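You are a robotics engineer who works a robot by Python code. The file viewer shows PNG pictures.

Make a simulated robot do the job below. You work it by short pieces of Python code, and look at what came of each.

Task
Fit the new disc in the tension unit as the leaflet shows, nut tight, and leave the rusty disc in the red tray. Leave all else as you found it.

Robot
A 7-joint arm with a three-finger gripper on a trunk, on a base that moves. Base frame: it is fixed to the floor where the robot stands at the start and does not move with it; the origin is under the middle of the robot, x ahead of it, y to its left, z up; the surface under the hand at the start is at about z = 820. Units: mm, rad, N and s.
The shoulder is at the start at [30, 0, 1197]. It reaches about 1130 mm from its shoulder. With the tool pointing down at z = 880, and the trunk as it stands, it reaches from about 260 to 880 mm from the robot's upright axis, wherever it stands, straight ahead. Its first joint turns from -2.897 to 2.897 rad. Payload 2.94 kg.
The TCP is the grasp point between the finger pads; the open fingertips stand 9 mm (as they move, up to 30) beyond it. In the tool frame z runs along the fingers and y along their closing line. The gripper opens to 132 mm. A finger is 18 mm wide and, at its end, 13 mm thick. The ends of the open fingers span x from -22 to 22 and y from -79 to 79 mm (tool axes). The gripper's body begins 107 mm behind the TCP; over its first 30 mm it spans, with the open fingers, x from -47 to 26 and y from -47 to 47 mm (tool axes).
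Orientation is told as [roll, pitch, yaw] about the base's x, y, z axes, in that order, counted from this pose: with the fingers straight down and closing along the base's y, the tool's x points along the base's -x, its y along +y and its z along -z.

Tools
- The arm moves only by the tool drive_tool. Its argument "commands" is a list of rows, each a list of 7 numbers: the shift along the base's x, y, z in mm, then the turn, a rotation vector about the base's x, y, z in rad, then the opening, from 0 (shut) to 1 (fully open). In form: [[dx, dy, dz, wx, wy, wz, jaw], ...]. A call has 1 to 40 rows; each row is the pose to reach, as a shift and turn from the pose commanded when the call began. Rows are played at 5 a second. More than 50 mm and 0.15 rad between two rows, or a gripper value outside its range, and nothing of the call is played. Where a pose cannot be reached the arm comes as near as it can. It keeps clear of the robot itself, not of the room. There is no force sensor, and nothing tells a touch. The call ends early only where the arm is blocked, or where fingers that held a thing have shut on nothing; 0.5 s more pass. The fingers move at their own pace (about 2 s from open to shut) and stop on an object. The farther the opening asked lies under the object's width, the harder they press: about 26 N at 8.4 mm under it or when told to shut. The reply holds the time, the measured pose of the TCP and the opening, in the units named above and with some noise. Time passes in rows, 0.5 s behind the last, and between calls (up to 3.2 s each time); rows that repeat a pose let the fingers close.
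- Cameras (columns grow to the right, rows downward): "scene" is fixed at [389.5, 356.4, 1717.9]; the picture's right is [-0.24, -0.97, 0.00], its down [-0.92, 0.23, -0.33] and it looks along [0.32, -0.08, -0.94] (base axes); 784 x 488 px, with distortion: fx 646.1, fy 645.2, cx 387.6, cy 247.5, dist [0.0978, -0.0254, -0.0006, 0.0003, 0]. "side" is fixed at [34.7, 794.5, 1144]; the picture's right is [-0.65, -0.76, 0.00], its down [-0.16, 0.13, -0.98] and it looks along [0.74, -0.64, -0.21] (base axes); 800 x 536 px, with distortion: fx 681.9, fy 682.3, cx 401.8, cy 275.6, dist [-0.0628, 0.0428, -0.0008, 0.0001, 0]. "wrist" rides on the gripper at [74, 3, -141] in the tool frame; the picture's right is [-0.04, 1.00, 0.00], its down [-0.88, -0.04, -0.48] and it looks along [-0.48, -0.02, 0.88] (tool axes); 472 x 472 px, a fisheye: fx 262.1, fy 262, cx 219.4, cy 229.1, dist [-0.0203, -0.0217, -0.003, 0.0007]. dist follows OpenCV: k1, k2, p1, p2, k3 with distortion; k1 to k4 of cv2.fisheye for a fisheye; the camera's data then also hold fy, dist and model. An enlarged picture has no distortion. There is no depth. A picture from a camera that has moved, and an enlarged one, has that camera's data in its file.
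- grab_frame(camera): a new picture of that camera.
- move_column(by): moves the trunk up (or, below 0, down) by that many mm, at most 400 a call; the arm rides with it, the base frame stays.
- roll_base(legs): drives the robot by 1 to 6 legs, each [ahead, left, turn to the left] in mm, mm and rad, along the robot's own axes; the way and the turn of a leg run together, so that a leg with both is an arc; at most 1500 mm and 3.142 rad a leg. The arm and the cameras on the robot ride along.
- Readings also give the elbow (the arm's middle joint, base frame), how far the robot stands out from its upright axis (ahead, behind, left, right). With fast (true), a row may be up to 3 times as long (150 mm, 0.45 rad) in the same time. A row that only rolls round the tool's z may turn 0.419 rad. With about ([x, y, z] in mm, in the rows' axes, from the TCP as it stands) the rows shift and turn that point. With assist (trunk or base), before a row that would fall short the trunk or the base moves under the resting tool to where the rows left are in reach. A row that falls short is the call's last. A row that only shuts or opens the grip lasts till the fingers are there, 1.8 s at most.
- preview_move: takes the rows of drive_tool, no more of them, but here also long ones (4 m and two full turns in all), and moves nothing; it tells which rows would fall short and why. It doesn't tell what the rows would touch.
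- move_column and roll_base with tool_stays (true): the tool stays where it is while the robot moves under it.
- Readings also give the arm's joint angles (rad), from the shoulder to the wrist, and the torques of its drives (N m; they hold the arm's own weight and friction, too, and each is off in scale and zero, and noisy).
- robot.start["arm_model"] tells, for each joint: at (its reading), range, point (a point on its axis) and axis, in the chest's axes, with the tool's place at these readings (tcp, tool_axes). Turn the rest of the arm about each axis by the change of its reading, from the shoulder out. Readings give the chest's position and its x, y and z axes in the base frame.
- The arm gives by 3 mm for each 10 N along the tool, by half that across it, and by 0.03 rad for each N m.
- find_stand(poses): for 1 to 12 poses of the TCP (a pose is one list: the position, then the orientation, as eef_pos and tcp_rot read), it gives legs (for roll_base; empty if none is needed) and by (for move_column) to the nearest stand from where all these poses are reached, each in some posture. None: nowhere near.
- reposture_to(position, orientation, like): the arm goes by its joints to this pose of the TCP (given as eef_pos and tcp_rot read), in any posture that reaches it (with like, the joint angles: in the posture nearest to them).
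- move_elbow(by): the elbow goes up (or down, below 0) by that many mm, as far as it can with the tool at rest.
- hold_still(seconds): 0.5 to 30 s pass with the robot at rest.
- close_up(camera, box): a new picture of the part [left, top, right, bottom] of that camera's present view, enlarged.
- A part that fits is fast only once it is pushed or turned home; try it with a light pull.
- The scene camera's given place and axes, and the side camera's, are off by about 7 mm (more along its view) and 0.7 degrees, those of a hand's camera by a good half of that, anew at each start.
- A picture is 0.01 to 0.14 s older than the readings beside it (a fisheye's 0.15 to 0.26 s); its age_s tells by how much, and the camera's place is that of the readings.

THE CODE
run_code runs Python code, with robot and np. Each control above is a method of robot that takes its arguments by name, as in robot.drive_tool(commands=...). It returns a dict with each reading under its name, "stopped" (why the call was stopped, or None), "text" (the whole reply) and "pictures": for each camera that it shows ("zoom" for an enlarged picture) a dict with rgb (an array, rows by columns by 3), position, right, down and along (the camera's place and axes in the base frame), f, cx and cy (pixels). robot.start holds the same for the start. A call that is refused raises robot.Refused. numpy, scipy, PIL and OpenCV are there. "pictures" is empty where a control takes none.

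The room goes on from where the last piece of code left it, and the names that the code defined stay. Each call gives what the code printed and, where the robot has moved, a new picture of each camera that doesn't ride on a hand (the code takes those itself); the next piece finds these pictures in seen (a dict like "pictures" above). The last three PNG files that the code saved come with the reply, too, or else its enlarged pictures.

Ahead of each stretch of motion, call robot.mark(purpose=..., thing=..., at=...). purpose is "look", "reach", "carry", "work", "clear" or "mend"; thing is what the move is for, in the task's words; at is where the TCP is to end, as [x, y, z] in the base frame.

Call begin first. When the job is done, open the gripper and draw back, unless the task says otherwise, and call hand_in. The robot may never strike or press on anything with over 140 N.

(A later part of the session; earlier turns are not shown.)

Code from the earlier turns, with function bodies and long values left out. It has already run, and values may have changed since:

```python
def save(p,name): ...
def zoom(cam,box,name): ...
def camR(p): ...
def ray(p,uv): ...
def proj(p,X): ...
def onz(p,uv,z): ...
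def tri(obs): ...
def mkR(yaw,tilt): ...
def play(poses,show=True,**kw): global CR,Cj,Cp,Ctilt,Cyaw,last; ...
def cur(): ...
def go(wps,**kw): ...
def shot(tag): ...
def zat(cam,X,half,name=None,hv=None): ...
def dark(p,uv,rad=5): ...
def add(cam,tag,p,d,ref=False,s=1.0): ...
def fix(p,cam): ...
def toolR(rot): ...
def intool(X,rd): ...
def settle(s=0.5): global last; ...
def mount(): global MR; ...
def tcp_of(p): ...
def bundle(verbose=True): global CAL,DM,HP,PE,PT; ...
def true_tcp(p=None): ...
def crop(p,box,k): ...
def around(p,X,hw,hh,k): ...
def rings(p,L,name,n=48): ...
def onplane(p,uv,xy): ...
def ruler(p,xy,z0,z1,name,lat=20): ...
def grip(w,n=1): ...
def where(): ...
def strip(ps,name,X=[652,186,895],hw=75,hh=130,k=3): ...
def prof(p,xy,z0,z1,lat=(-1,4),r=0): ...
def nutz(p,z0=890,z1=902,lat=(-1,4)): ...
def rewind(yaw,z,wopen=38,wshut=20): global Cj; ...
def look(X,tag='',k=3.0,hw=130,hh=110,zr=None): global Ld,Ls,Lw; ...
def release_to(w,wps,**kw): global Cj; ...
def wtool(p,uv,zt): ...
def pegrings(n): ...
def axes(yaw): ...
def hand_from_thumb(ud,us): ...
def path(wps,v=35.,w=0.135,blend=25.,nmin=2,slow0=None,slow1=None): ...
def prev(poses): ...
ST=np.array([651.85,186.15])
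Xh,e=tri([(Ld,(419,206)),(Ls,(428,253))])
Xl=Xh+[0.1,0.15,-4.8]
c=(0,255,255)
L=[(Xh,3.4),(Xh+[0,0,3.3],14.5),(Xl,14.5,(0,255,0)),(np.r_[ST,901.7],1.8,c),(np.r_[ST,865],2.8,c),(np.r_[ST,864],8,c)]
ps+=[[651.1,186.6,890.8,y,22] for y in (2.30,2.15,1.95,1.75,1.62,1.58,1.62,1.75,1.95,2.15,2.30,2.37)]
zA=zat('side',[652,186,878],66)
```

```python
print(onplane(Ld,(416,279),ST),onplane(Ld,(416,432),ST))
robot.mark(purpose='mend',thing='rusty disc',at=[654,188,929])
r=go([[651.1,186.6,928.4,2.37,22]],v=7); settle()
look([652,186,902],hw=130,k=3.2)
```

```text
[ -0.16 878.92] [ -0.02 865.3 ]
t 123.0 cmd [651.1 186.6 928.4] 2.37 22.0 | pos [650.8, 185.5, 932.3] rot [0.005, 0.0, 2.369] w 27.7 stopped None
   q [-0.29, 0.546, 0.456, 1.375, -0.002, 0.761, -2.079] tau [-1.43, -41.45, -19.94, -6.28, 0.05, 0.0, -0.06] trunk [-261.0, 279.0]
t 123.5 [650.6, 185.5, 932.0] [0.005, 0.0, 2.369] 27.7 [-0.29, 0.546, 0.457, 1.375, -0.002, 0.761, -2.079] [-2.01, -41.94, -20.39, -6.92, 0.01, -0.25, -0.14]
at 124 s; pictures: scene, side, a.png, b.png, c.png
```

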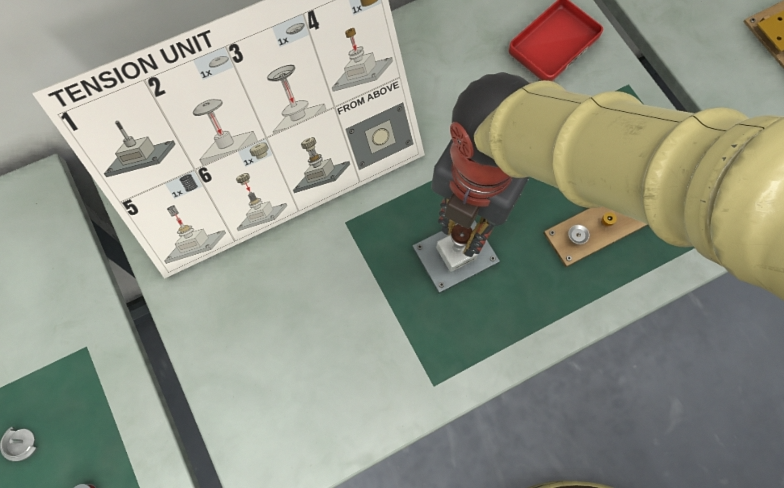

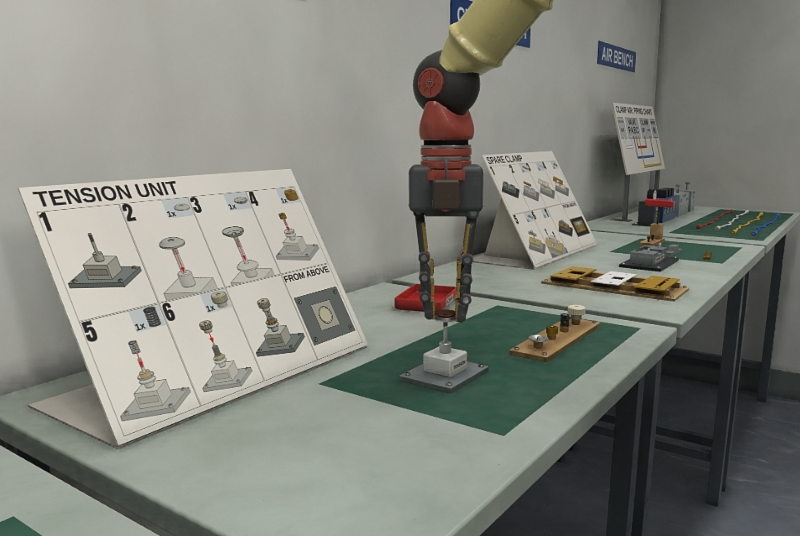

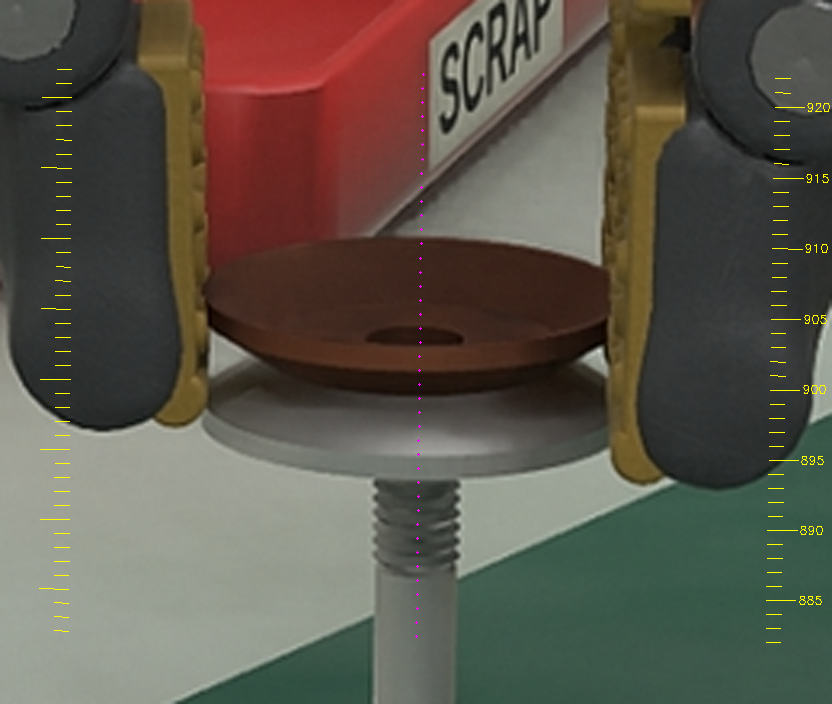

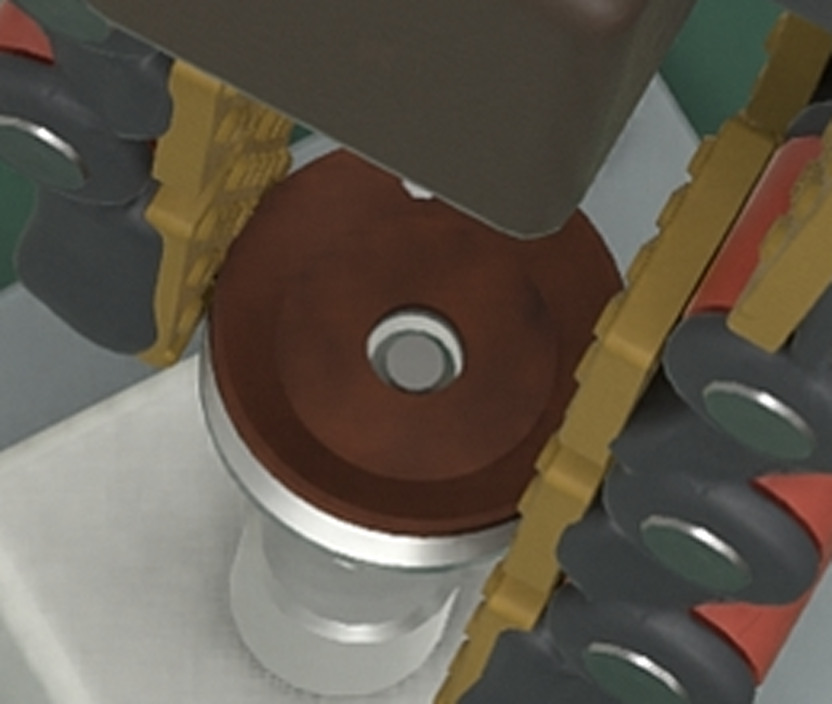

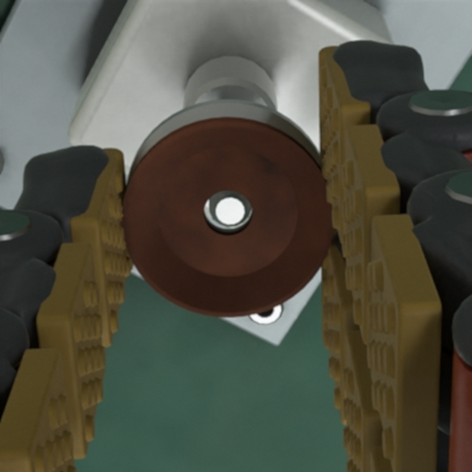

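```python
print(tri([(Ld,(414,337)),(Ls,(416,348))]))
u=np.array([0.697,0.717])
r=play([[*(np.array([651.1,186.6])+s*u),927.8,2.37,22] for s in (0.3,0.9,1.5,2.1,2.5)]); settle()
look([652,186,890],hw=130,hh=150,k=2.8)
```

```text
(array([652.08, 186.33, 903.38]), [0.1, 0.1])
t 124.6 cmd [652.84 188.39 927.8 ] 2.37 22.0 | pos [652.0, 187.0, 929.1] rot [0.01, -0.002, 2.37] w 27.7 stopped None
   q [-0.291, 0.553, 0.454, 1.37, -0.003, 0.766, -2.075] tau [-2.51, -42.5, -21.98, -8.06, 0.29, -1.07, -0.1] trunk [-261.0, 279.0]
t 125.1 [652.0, 187.1, 929.1] [0.01, -0.002, 2.37] 27.7 [-0.291, 0.555, 0.454, 1.368, -0.003, 0.768, -2.073] [-1.89, -42.48, -21.38, -8.05, 0.5, -1.33, -0.1]
at 125 s; pictures: scene, side, a.png, b.png, c.png
```

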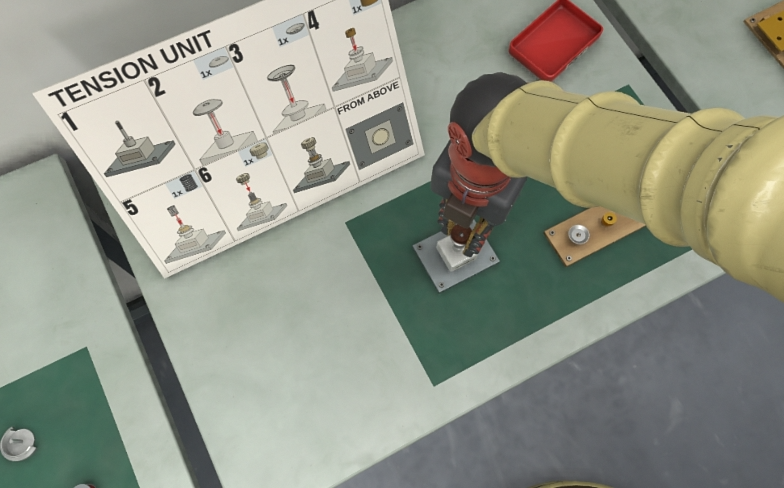

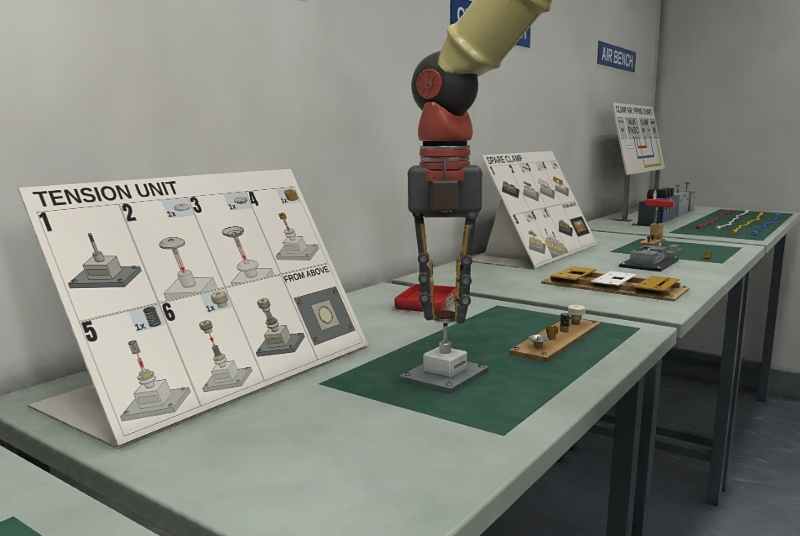

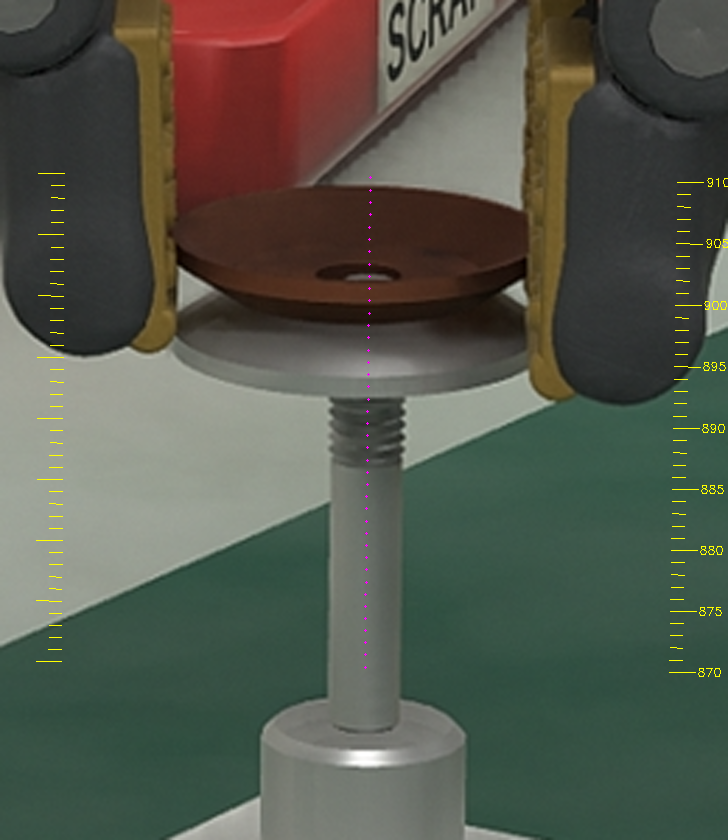

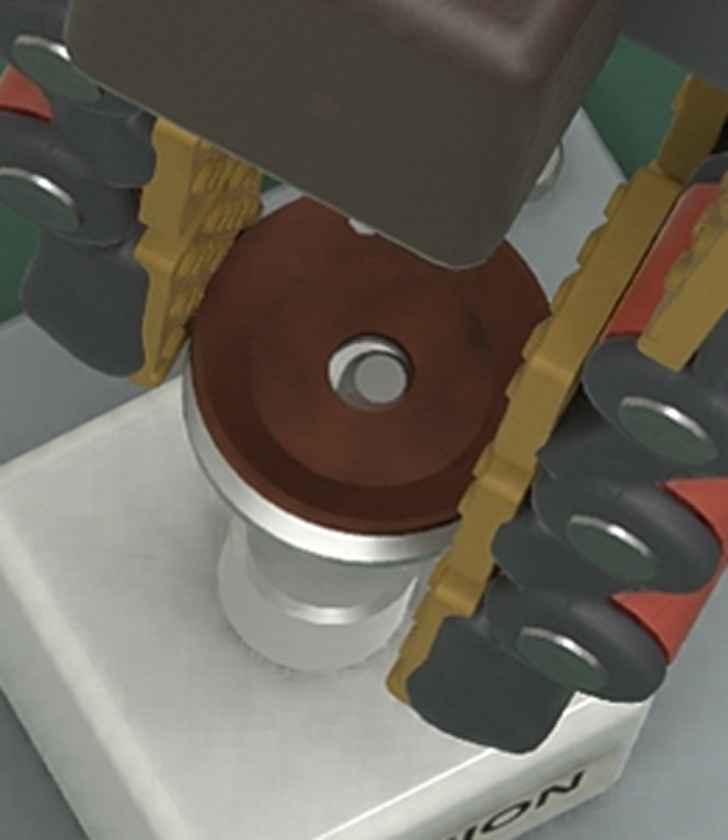

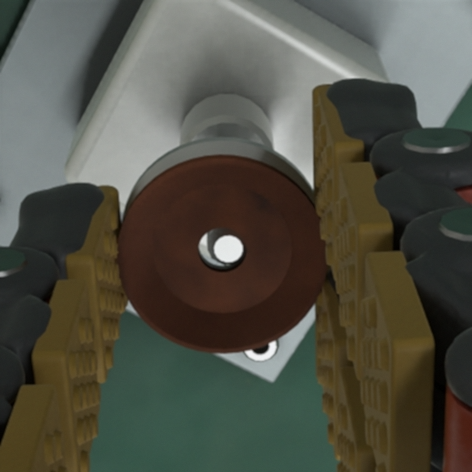

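```python
r=play([[*(np.array([651.1,186.6])+s*u),928.2,2.37,22] for s in (3.2,4.2,5.2,6.0,6.5)]); settle()
look([652,186,890],hw=130,hh=150,k=2.8)
```

```text
t 126.2 cmd [655.63 191.26 928.2 ] 2.37 22.0 | pos [652.4, 187.4, 929.1] rot [0.021, -0.004, 2.369] w 27.7 stopped None
   q [-0.295, 0.569, 0.447, 1.354, -0.01, 0.787, -2.065] tau [-4.69, -43.69, -23.83, -10.37, 1.49, -4.36, 0.0] trunk [-261.0, 279.0]
t 126.7 [652.4, 187.5, 929.1] [0.021, -0.004, 2.369] 27.7 [-0.295, 0.569, 0.447, 1.353, -0.012, 0.789, -2.065] [-4.15, -43.17, -24.03, -10.8, 1.71, -4.6, -0.12]
at 127 s; pictures: scene, side, a.png, b.png, c.png
```

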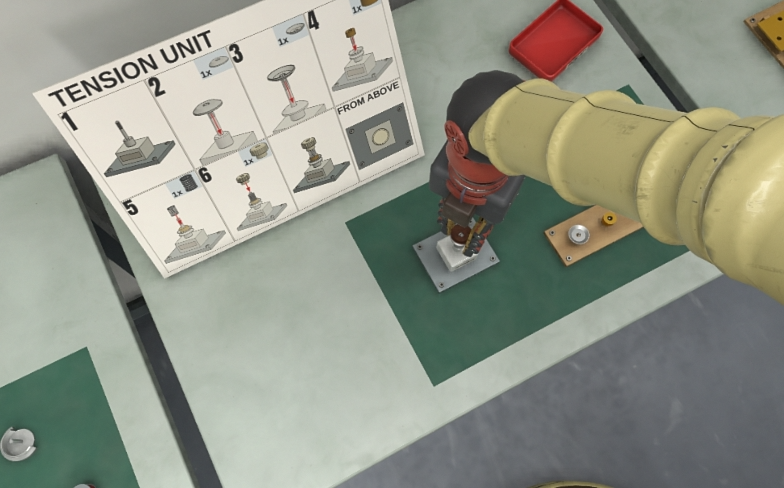

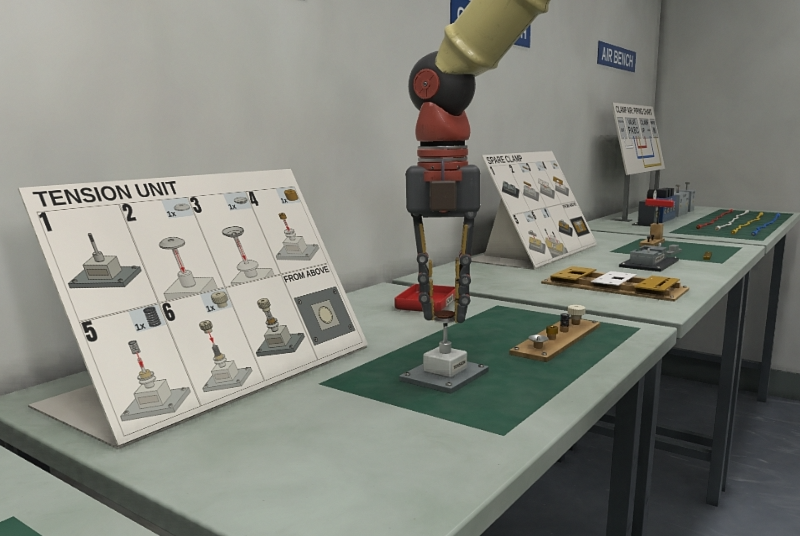

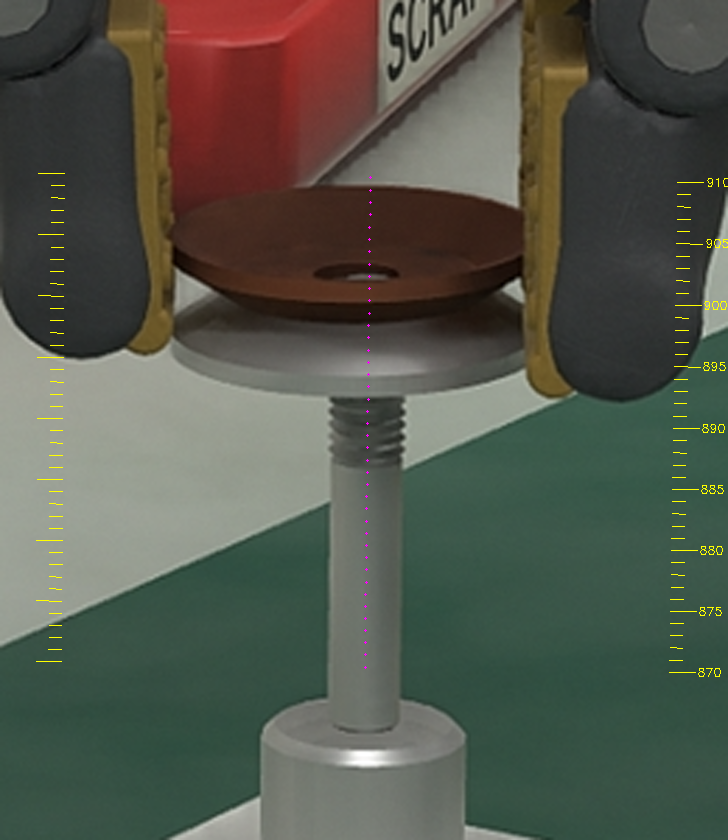

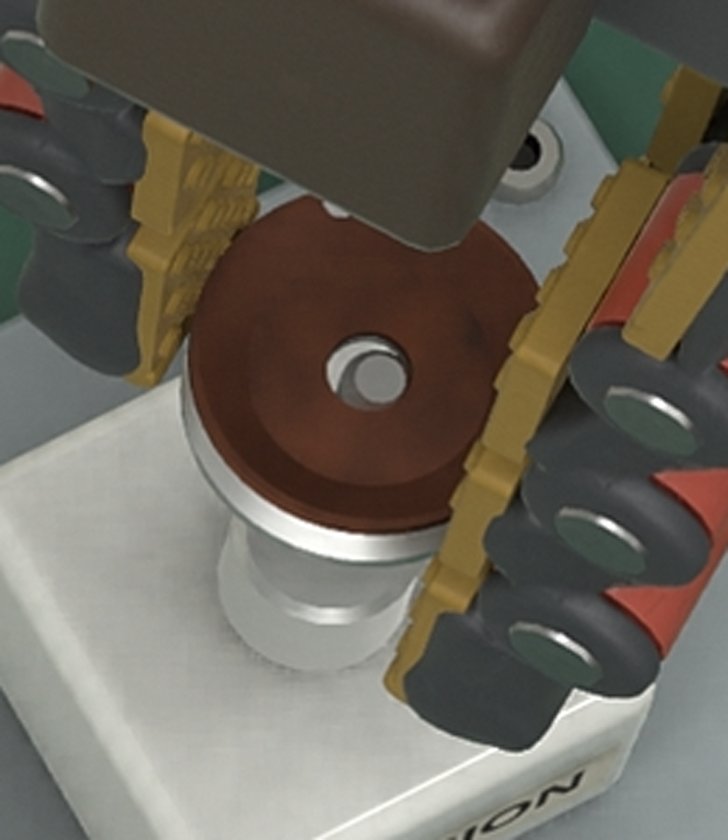

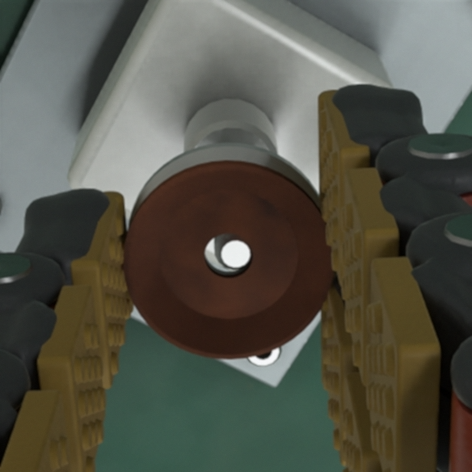

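```python
B=np.array([651.1,186.6])
r=play([[*(B+s*u),z,2.37,22] for s,z in ((4.5,928.2),(2.5,928.5),(1.2,929.1))]); settle()
look([652,186,902],hw=130,k=3.2)
```

```text
t 127.6 cmd [651.94 187.46 929.1 ] 2.37 22.0 | pos [652.0, 187.2, 929.2] rot [0.012, -0.002, 2.369] w 27.7 stopped None
   q [-0.291, 0.555, 0.454, 1.368, -0.005, 0.77, -2.075] tau [-1.48, -44.33, -22.08, -8.0, 0.32, -1.59, -0.08] trunk [-261.0, 279.0]
t 128.1 [652.1, 186.9, 929.6] [0.01, -0.002, 2.369] 27.7 [-0.29, 0.552, 0.456, 1.37, -0.002, 0.766, -2.077] [-1.63, -44.67, -21.63, -7.83, 0.22, -1.14, -0.13]
at 128 s; pictures: scene, side, a.png, b.png, c.png
```

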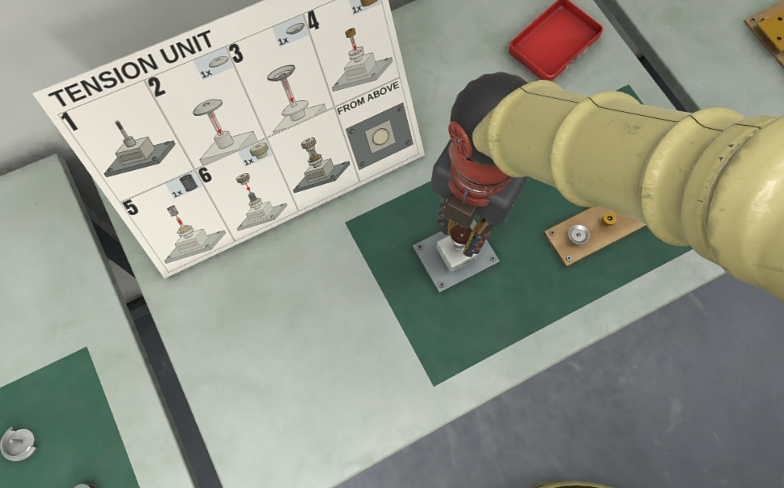

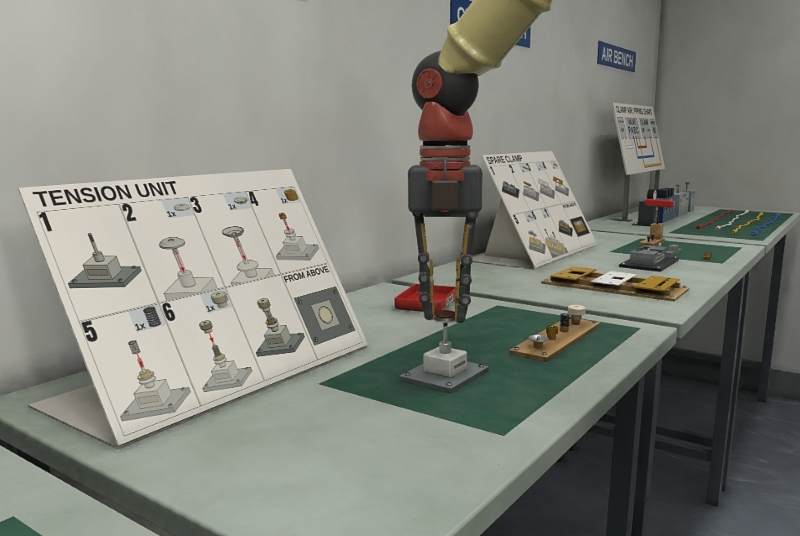

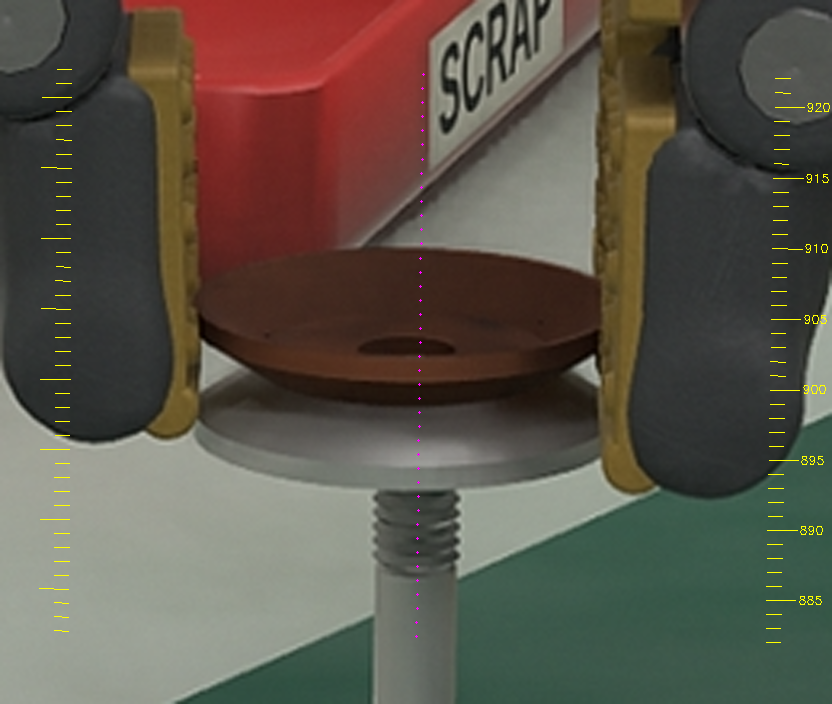

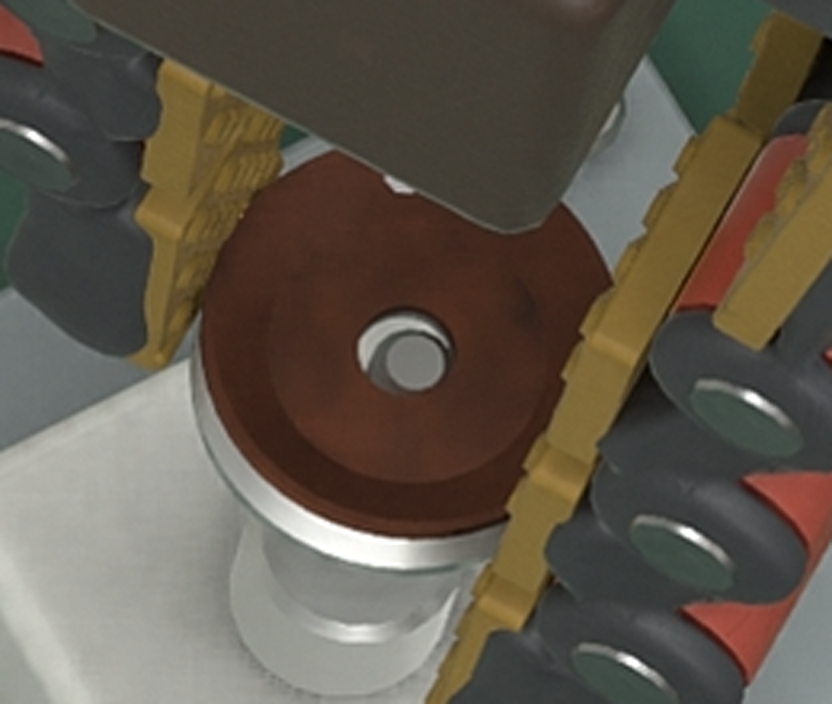

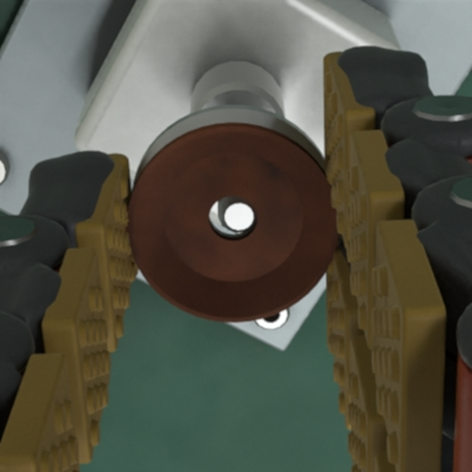

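```python
r=play([[*(B+s*u),929.1,2.37,22] for s in (2.5,4,5.5,6.6,7.0)]); settle()
look([652,186,890],hw=130,hh=150,k=2.8)
```

```text
t 129.4 cmd [655.98 191.62 929.1 ] 2.37 22.0 | pos [652.8, 187.1, 930.4] rot [0.022, -0.002, 2.367] w 27.7 stopped None
   q [-0.295, 0.569, 0.447, 1.353, -0.01, 0.789, -2.065] tau [-4.53, -46.53, -24.94, -11.25, 1.75, -4.49, -0.03] trunk [-261.0, 279.0]
t 129.9 [652.8, 187.2, 930.3] [0.023, -0.004, 2.369] 27.7 [-0.295, 0.569, 0.447, 1.353, -0.012, 0.789, -2.065] [-4.8, -46.62, -25.12, -10.46, 1.79, -4.76, -0.05]
at 130 s; pictures: scene, side, a.png, b.png, c.png
```

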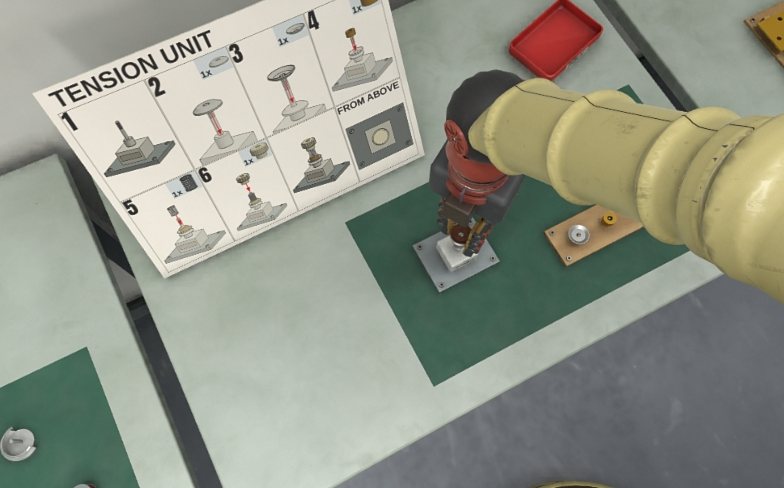

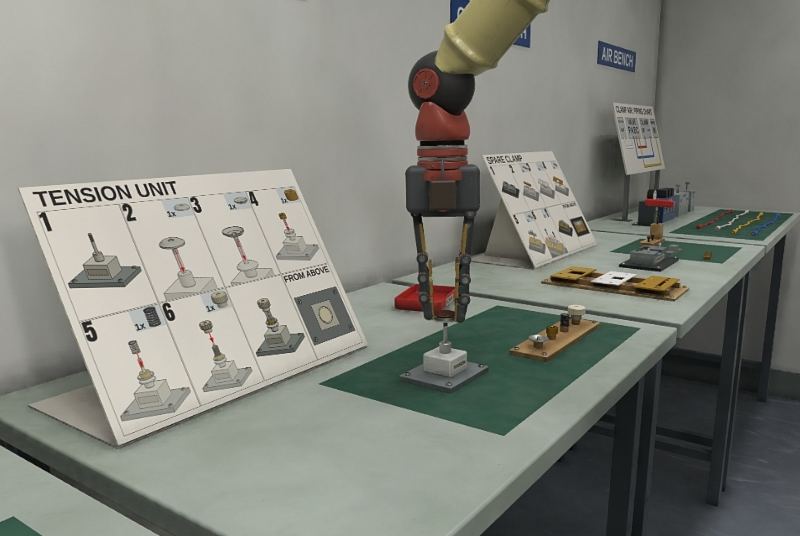

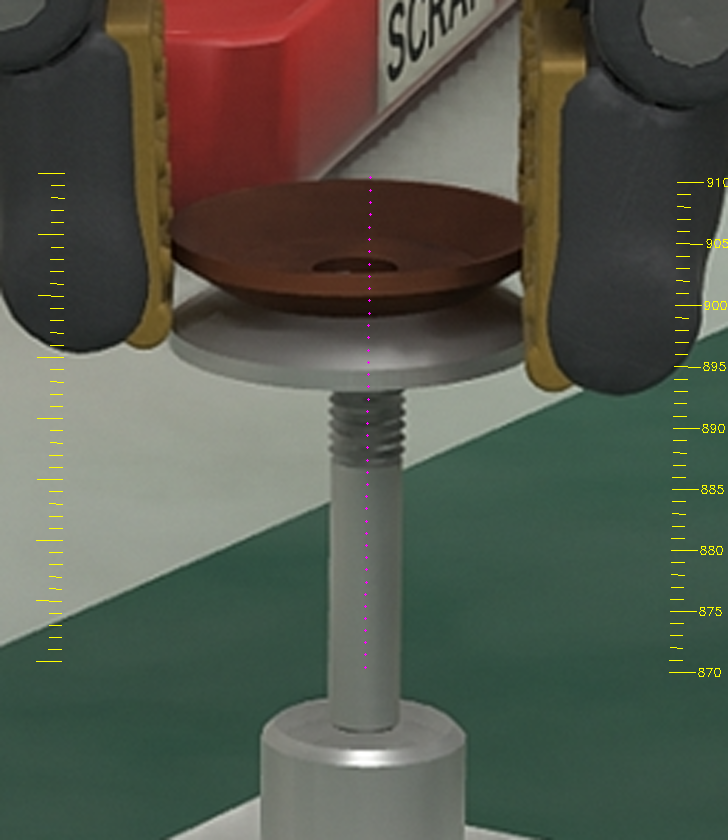

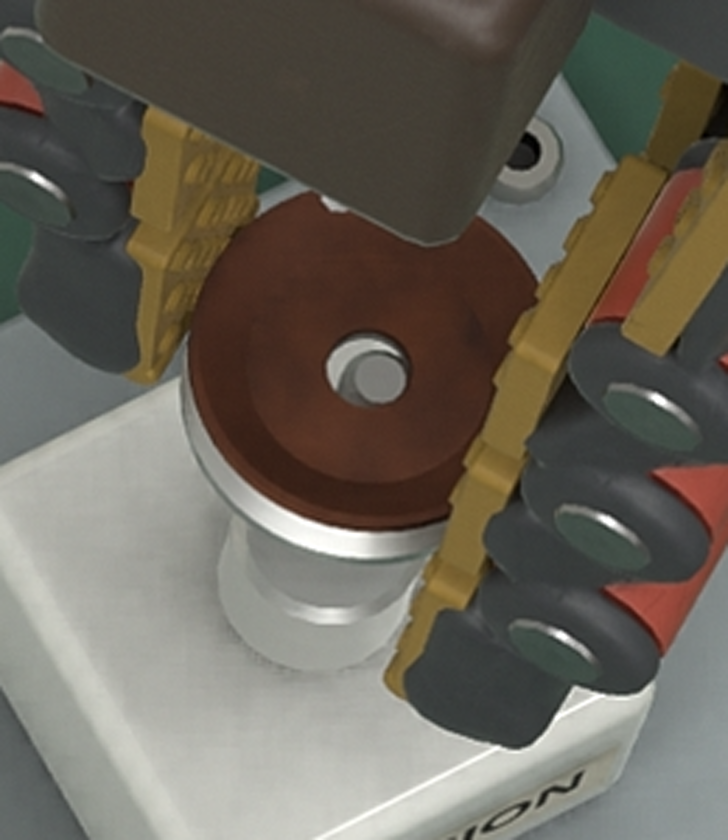

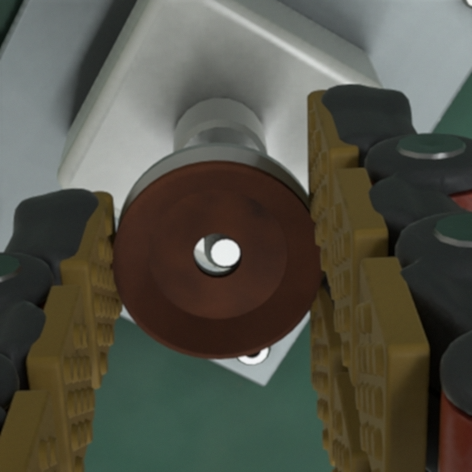

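```python
robot.mark(purpose='mend',thing='rusty disc',at=[652,186,896])
ps=[[*(B+s*u),z,2.37,22,0,0] for s,z in ((4.5,928.0),(2.0,926.8),(0.3,925.0))]
ps+=[[651.0,186.4,z,2.37,22,0,0] for z in (920,913,906,900,896,894,893.3)]
ps+=[[651.0,186.4,893.3,2.37,35,0,0],[651.1,186.3,895.5,2.37,35,0,0],[651.1,186.3,896.4,2.37,35,0,0]]
r=play(ps); settle()
look([652,186,878],hw=160,k=2.6)
```

```text
t 133.1 cmd [651.1 186.3 896.4] 2.37 35.0 | pos [650.1, 185.2, 897.3] rot [0.004, -0.003, 2.369] w 35.1 stopped None
   q [-0.29, 0.59, 0.476, 1.36, -0.002, 0.716, -2.079] tau [-1.64, -43.51, -20.13, -6.39, -0.03, 0.02, -0.1] trunk [-261.0, 279.0]
t 133.6 [650.3, 185.4, 897.5] [0.006, -0.001, 2.37] 35.1 [-0.29, 0.59, 0.476, 1.36, -0.002, 0.716, -2.079] [-1.08, -42.61, -19.52, -6.69, -0.19, -0.01, -0.17]
at 134 s; pictures: scene, side, a.png, b.png, c.png
```

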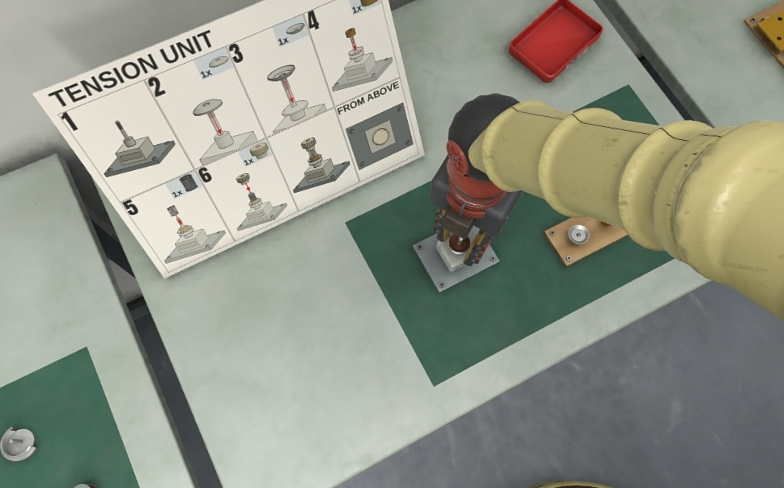

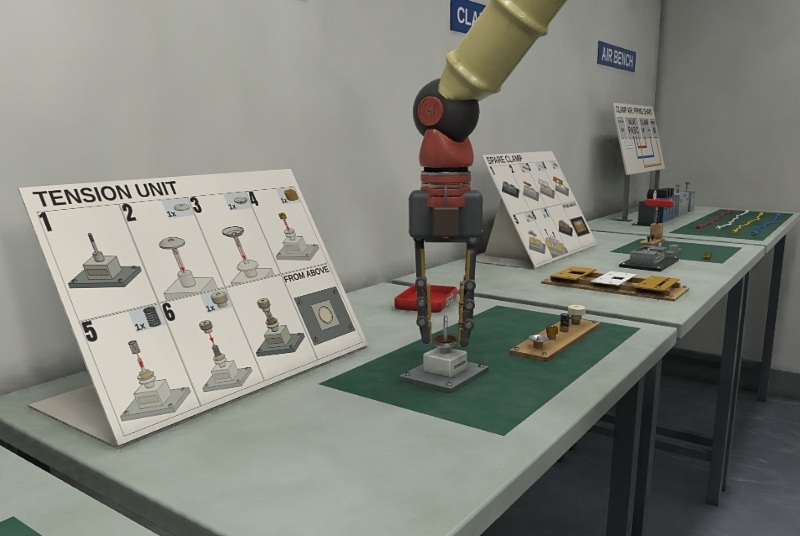

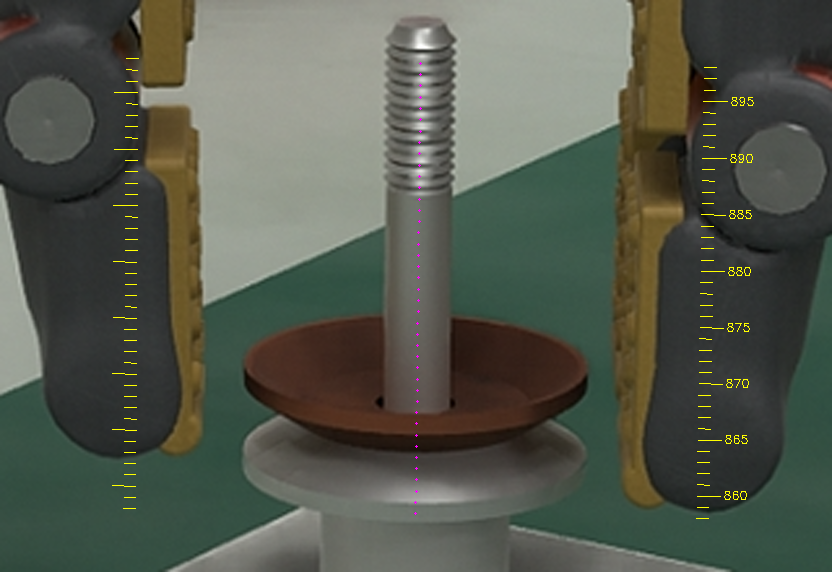

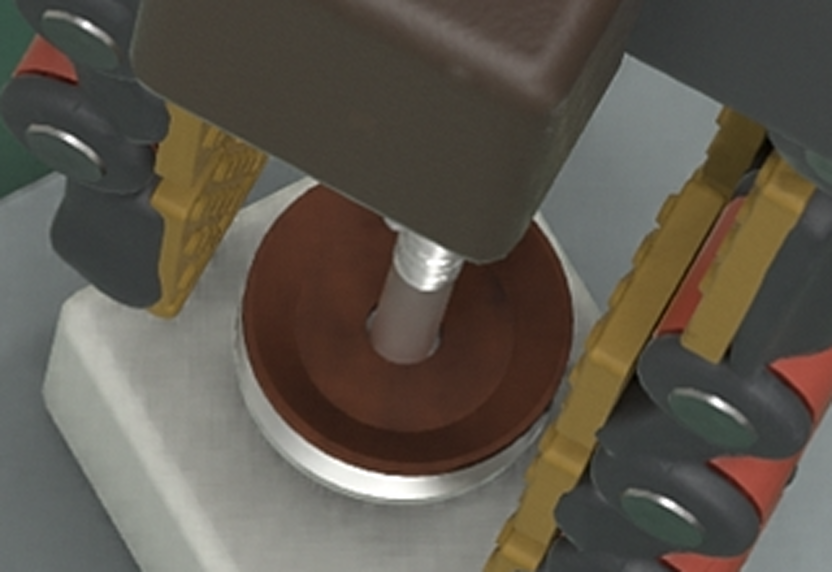

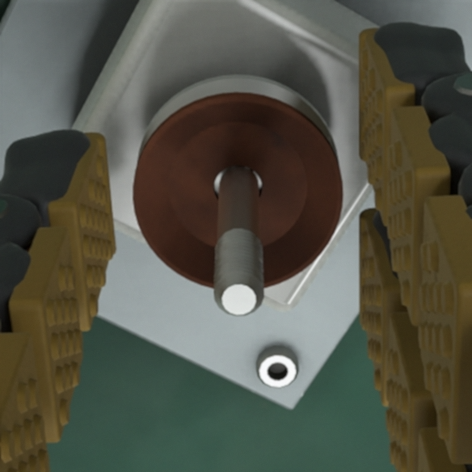

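```python
r=play([[651.0,186.0,897.9,2.37,35],[651.0,186.0,898.1,2.37,35],[651.0,186.0,898.1,2.37,20]])
zA=zat('side',[652,186,878],66)
r=go([[651.0,186.0,906,2.37,20]],v=4)
look([652,186,878],hw=160,k=2.6)
save(around(fix(zA,'side'),[652,186,878],160,110,2.6),'b.png')
```

```text
t 135.5 cmd [651.  186.  898.1] 2.37 20.0 | pos [651.1, 184.3, 899.3] rot [0.004, 0.0, 2.37] w 28.1 stopped None
   q [-0.29, 0.586, 0.475, 1.361, -0.002, 0.716, -2.079] tau [-0.66, -42.13, -18.86, -6.34, -0.04, -0.24, -0.09] trunk [-261.0, 279.0]
t 136.7 cmd [651. 186. 906.] 2.37 20.0 | pos [652.3, 185.3, 909.0] rot [0.004, 0.0, 2.37] w 28.1 stopped None
   q [-0.288, 0.574, 0.471, 1.367, -0.002, 0.728, -2.08] tau [-1.06, -41.8, -20.24, -6.72, -0.12, -0.08, -0.15] trunk [-261.0, 279.0]
at 137 s; pictures: scene, side, a.png, c.png, b.png
```

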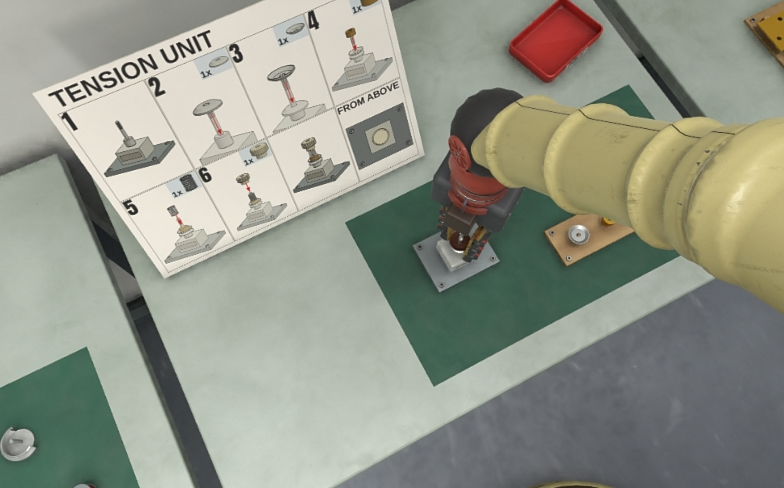

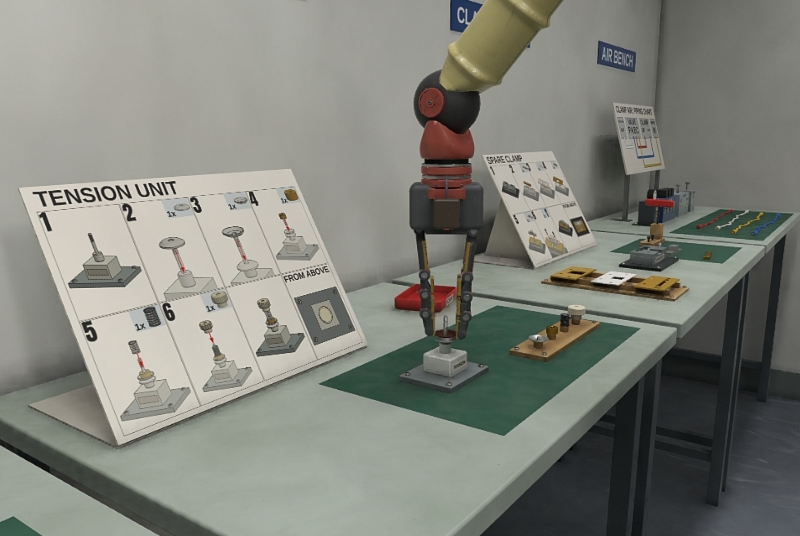

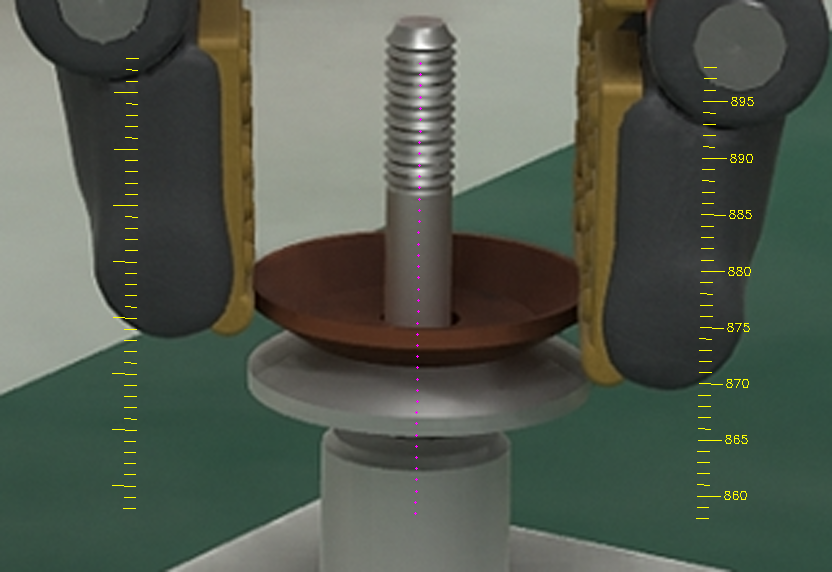

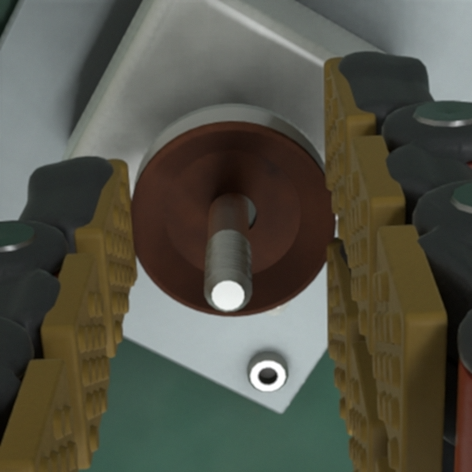

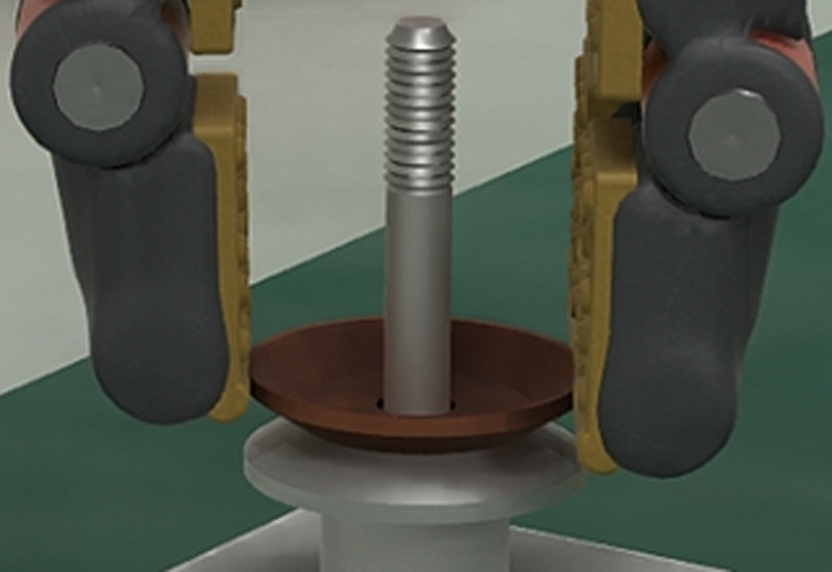

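```python
robot.mark(purpose='mend',thing='rusty disc',at=[654,188,933])
r=go([[651.1,186.6,932.8,2.37,20]],v=7); settle()
look([652,186,902],hw=130,k=3.2)
```

```text
t 138.3 cmd [651.1 186.6 932.8] 2.37 20.0 | pos [651.8, 185.6, 934.7] rot [0.004, 0.0, 2.37] w 28.1 stopped None
   q [-0.29, 0.539, 0.456, 1.377, -0.002, 0.766, -2.079] tau [-1.13, -42.02, -20.93, -6.21, 0.03, -0.01, -0.06] trunk [-261.0, 279.0]
t 138.8 [651.7, 185.6, 934.7] [0.004, 0.0, 2.37] 28.1 [-0.29, 0.539, 0.457, 1.377, -0.002, 0.766, -2.079] [-1.21, -42.21, -19.87, -6.87, 0.07, -0.16, -0.17]
at 139 s; pictures: scene, side, a.png, b.png, c.png
```

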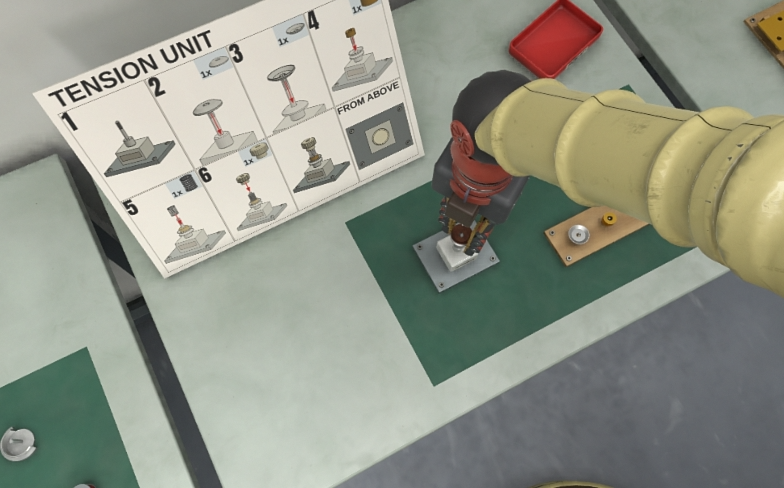

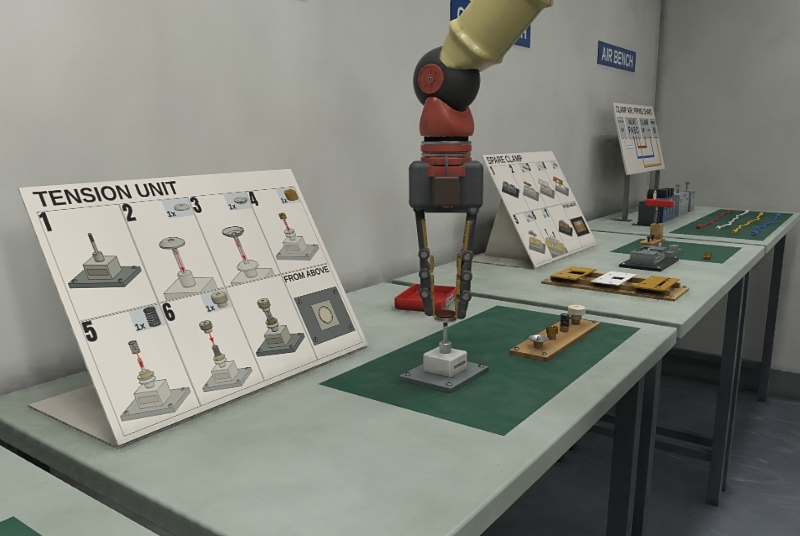

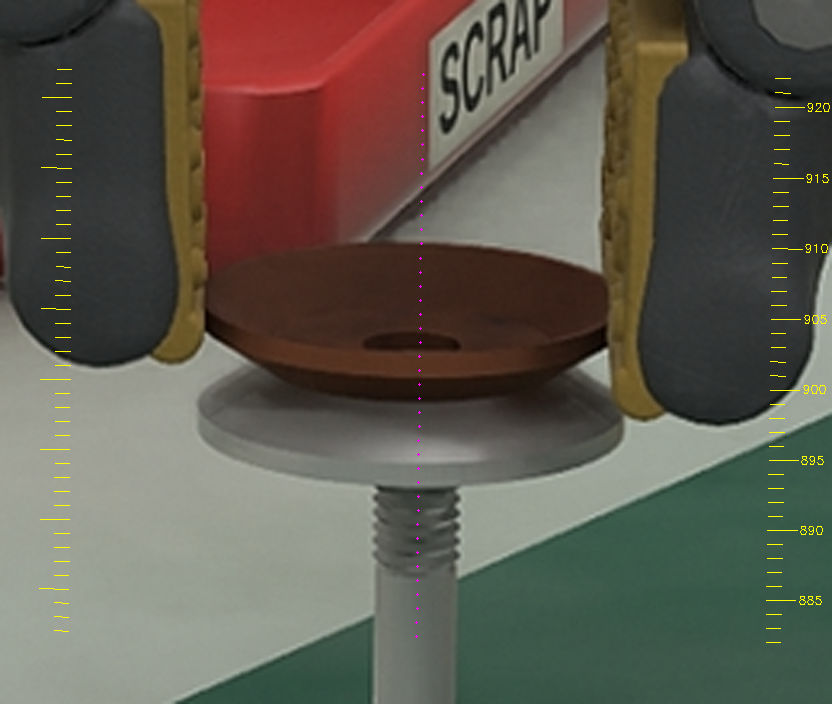

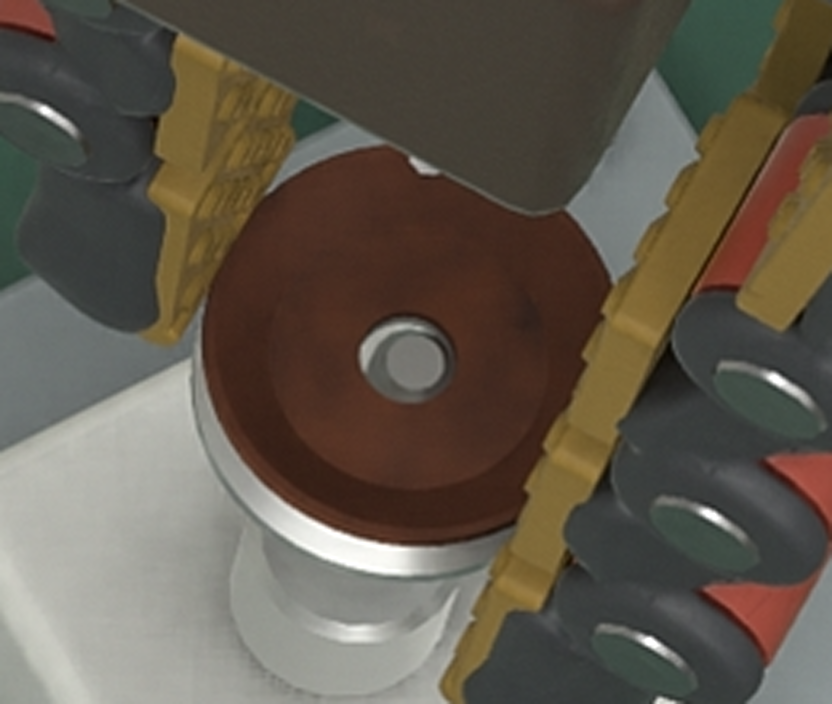

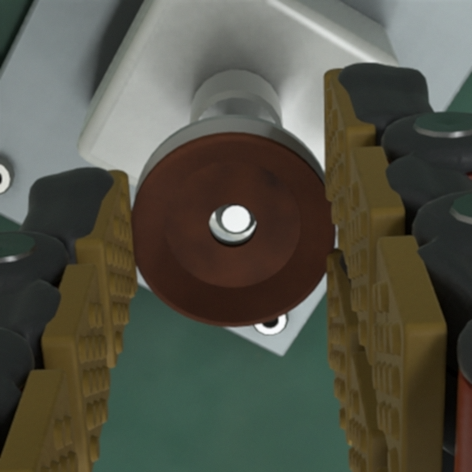

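```python
print(tri([(Ld,(411,344)),(Ls,(407,358))]))
r=play([[*(B+s*u),933.1,2.37,20] for s in (0.5,1.5,2.5,3.5,4.0)]); settle()
look([652,186,890],hw=130,hh=150,k=2.8)
```

```text
(array([651.6 , 187.09, 903.12]), [0.1, 0.1])
t 139.8 cmd [653.89 189.47 933.1 ] 2.37 20.0 | pos [652.9, 187.1, 935.5] rot [0.016, -0.001, 2.368] w 28.1 stopped None
   q [-0.293, 0.552, 0.45, 1.363, -0.01, 0.784, -2.068] tau [-4.27, -44.32, -23.11, -8.68, 1.03, -2.86, -0.08] trunk [-261.0, 279.0]
t 140.3 [653.0, 187.2, 935.4] [0.017, -0.001, 2.368] 28.1 [-0.295, 0.553, 0.45, 1.361, -0.012, 0.785, -2.066] [-3.38, -44.2, -23.71, -9.46, 1.36, -2.94, -0.03]
at 140 s; pictures: scene, side, a.png, b.png, c.png
```

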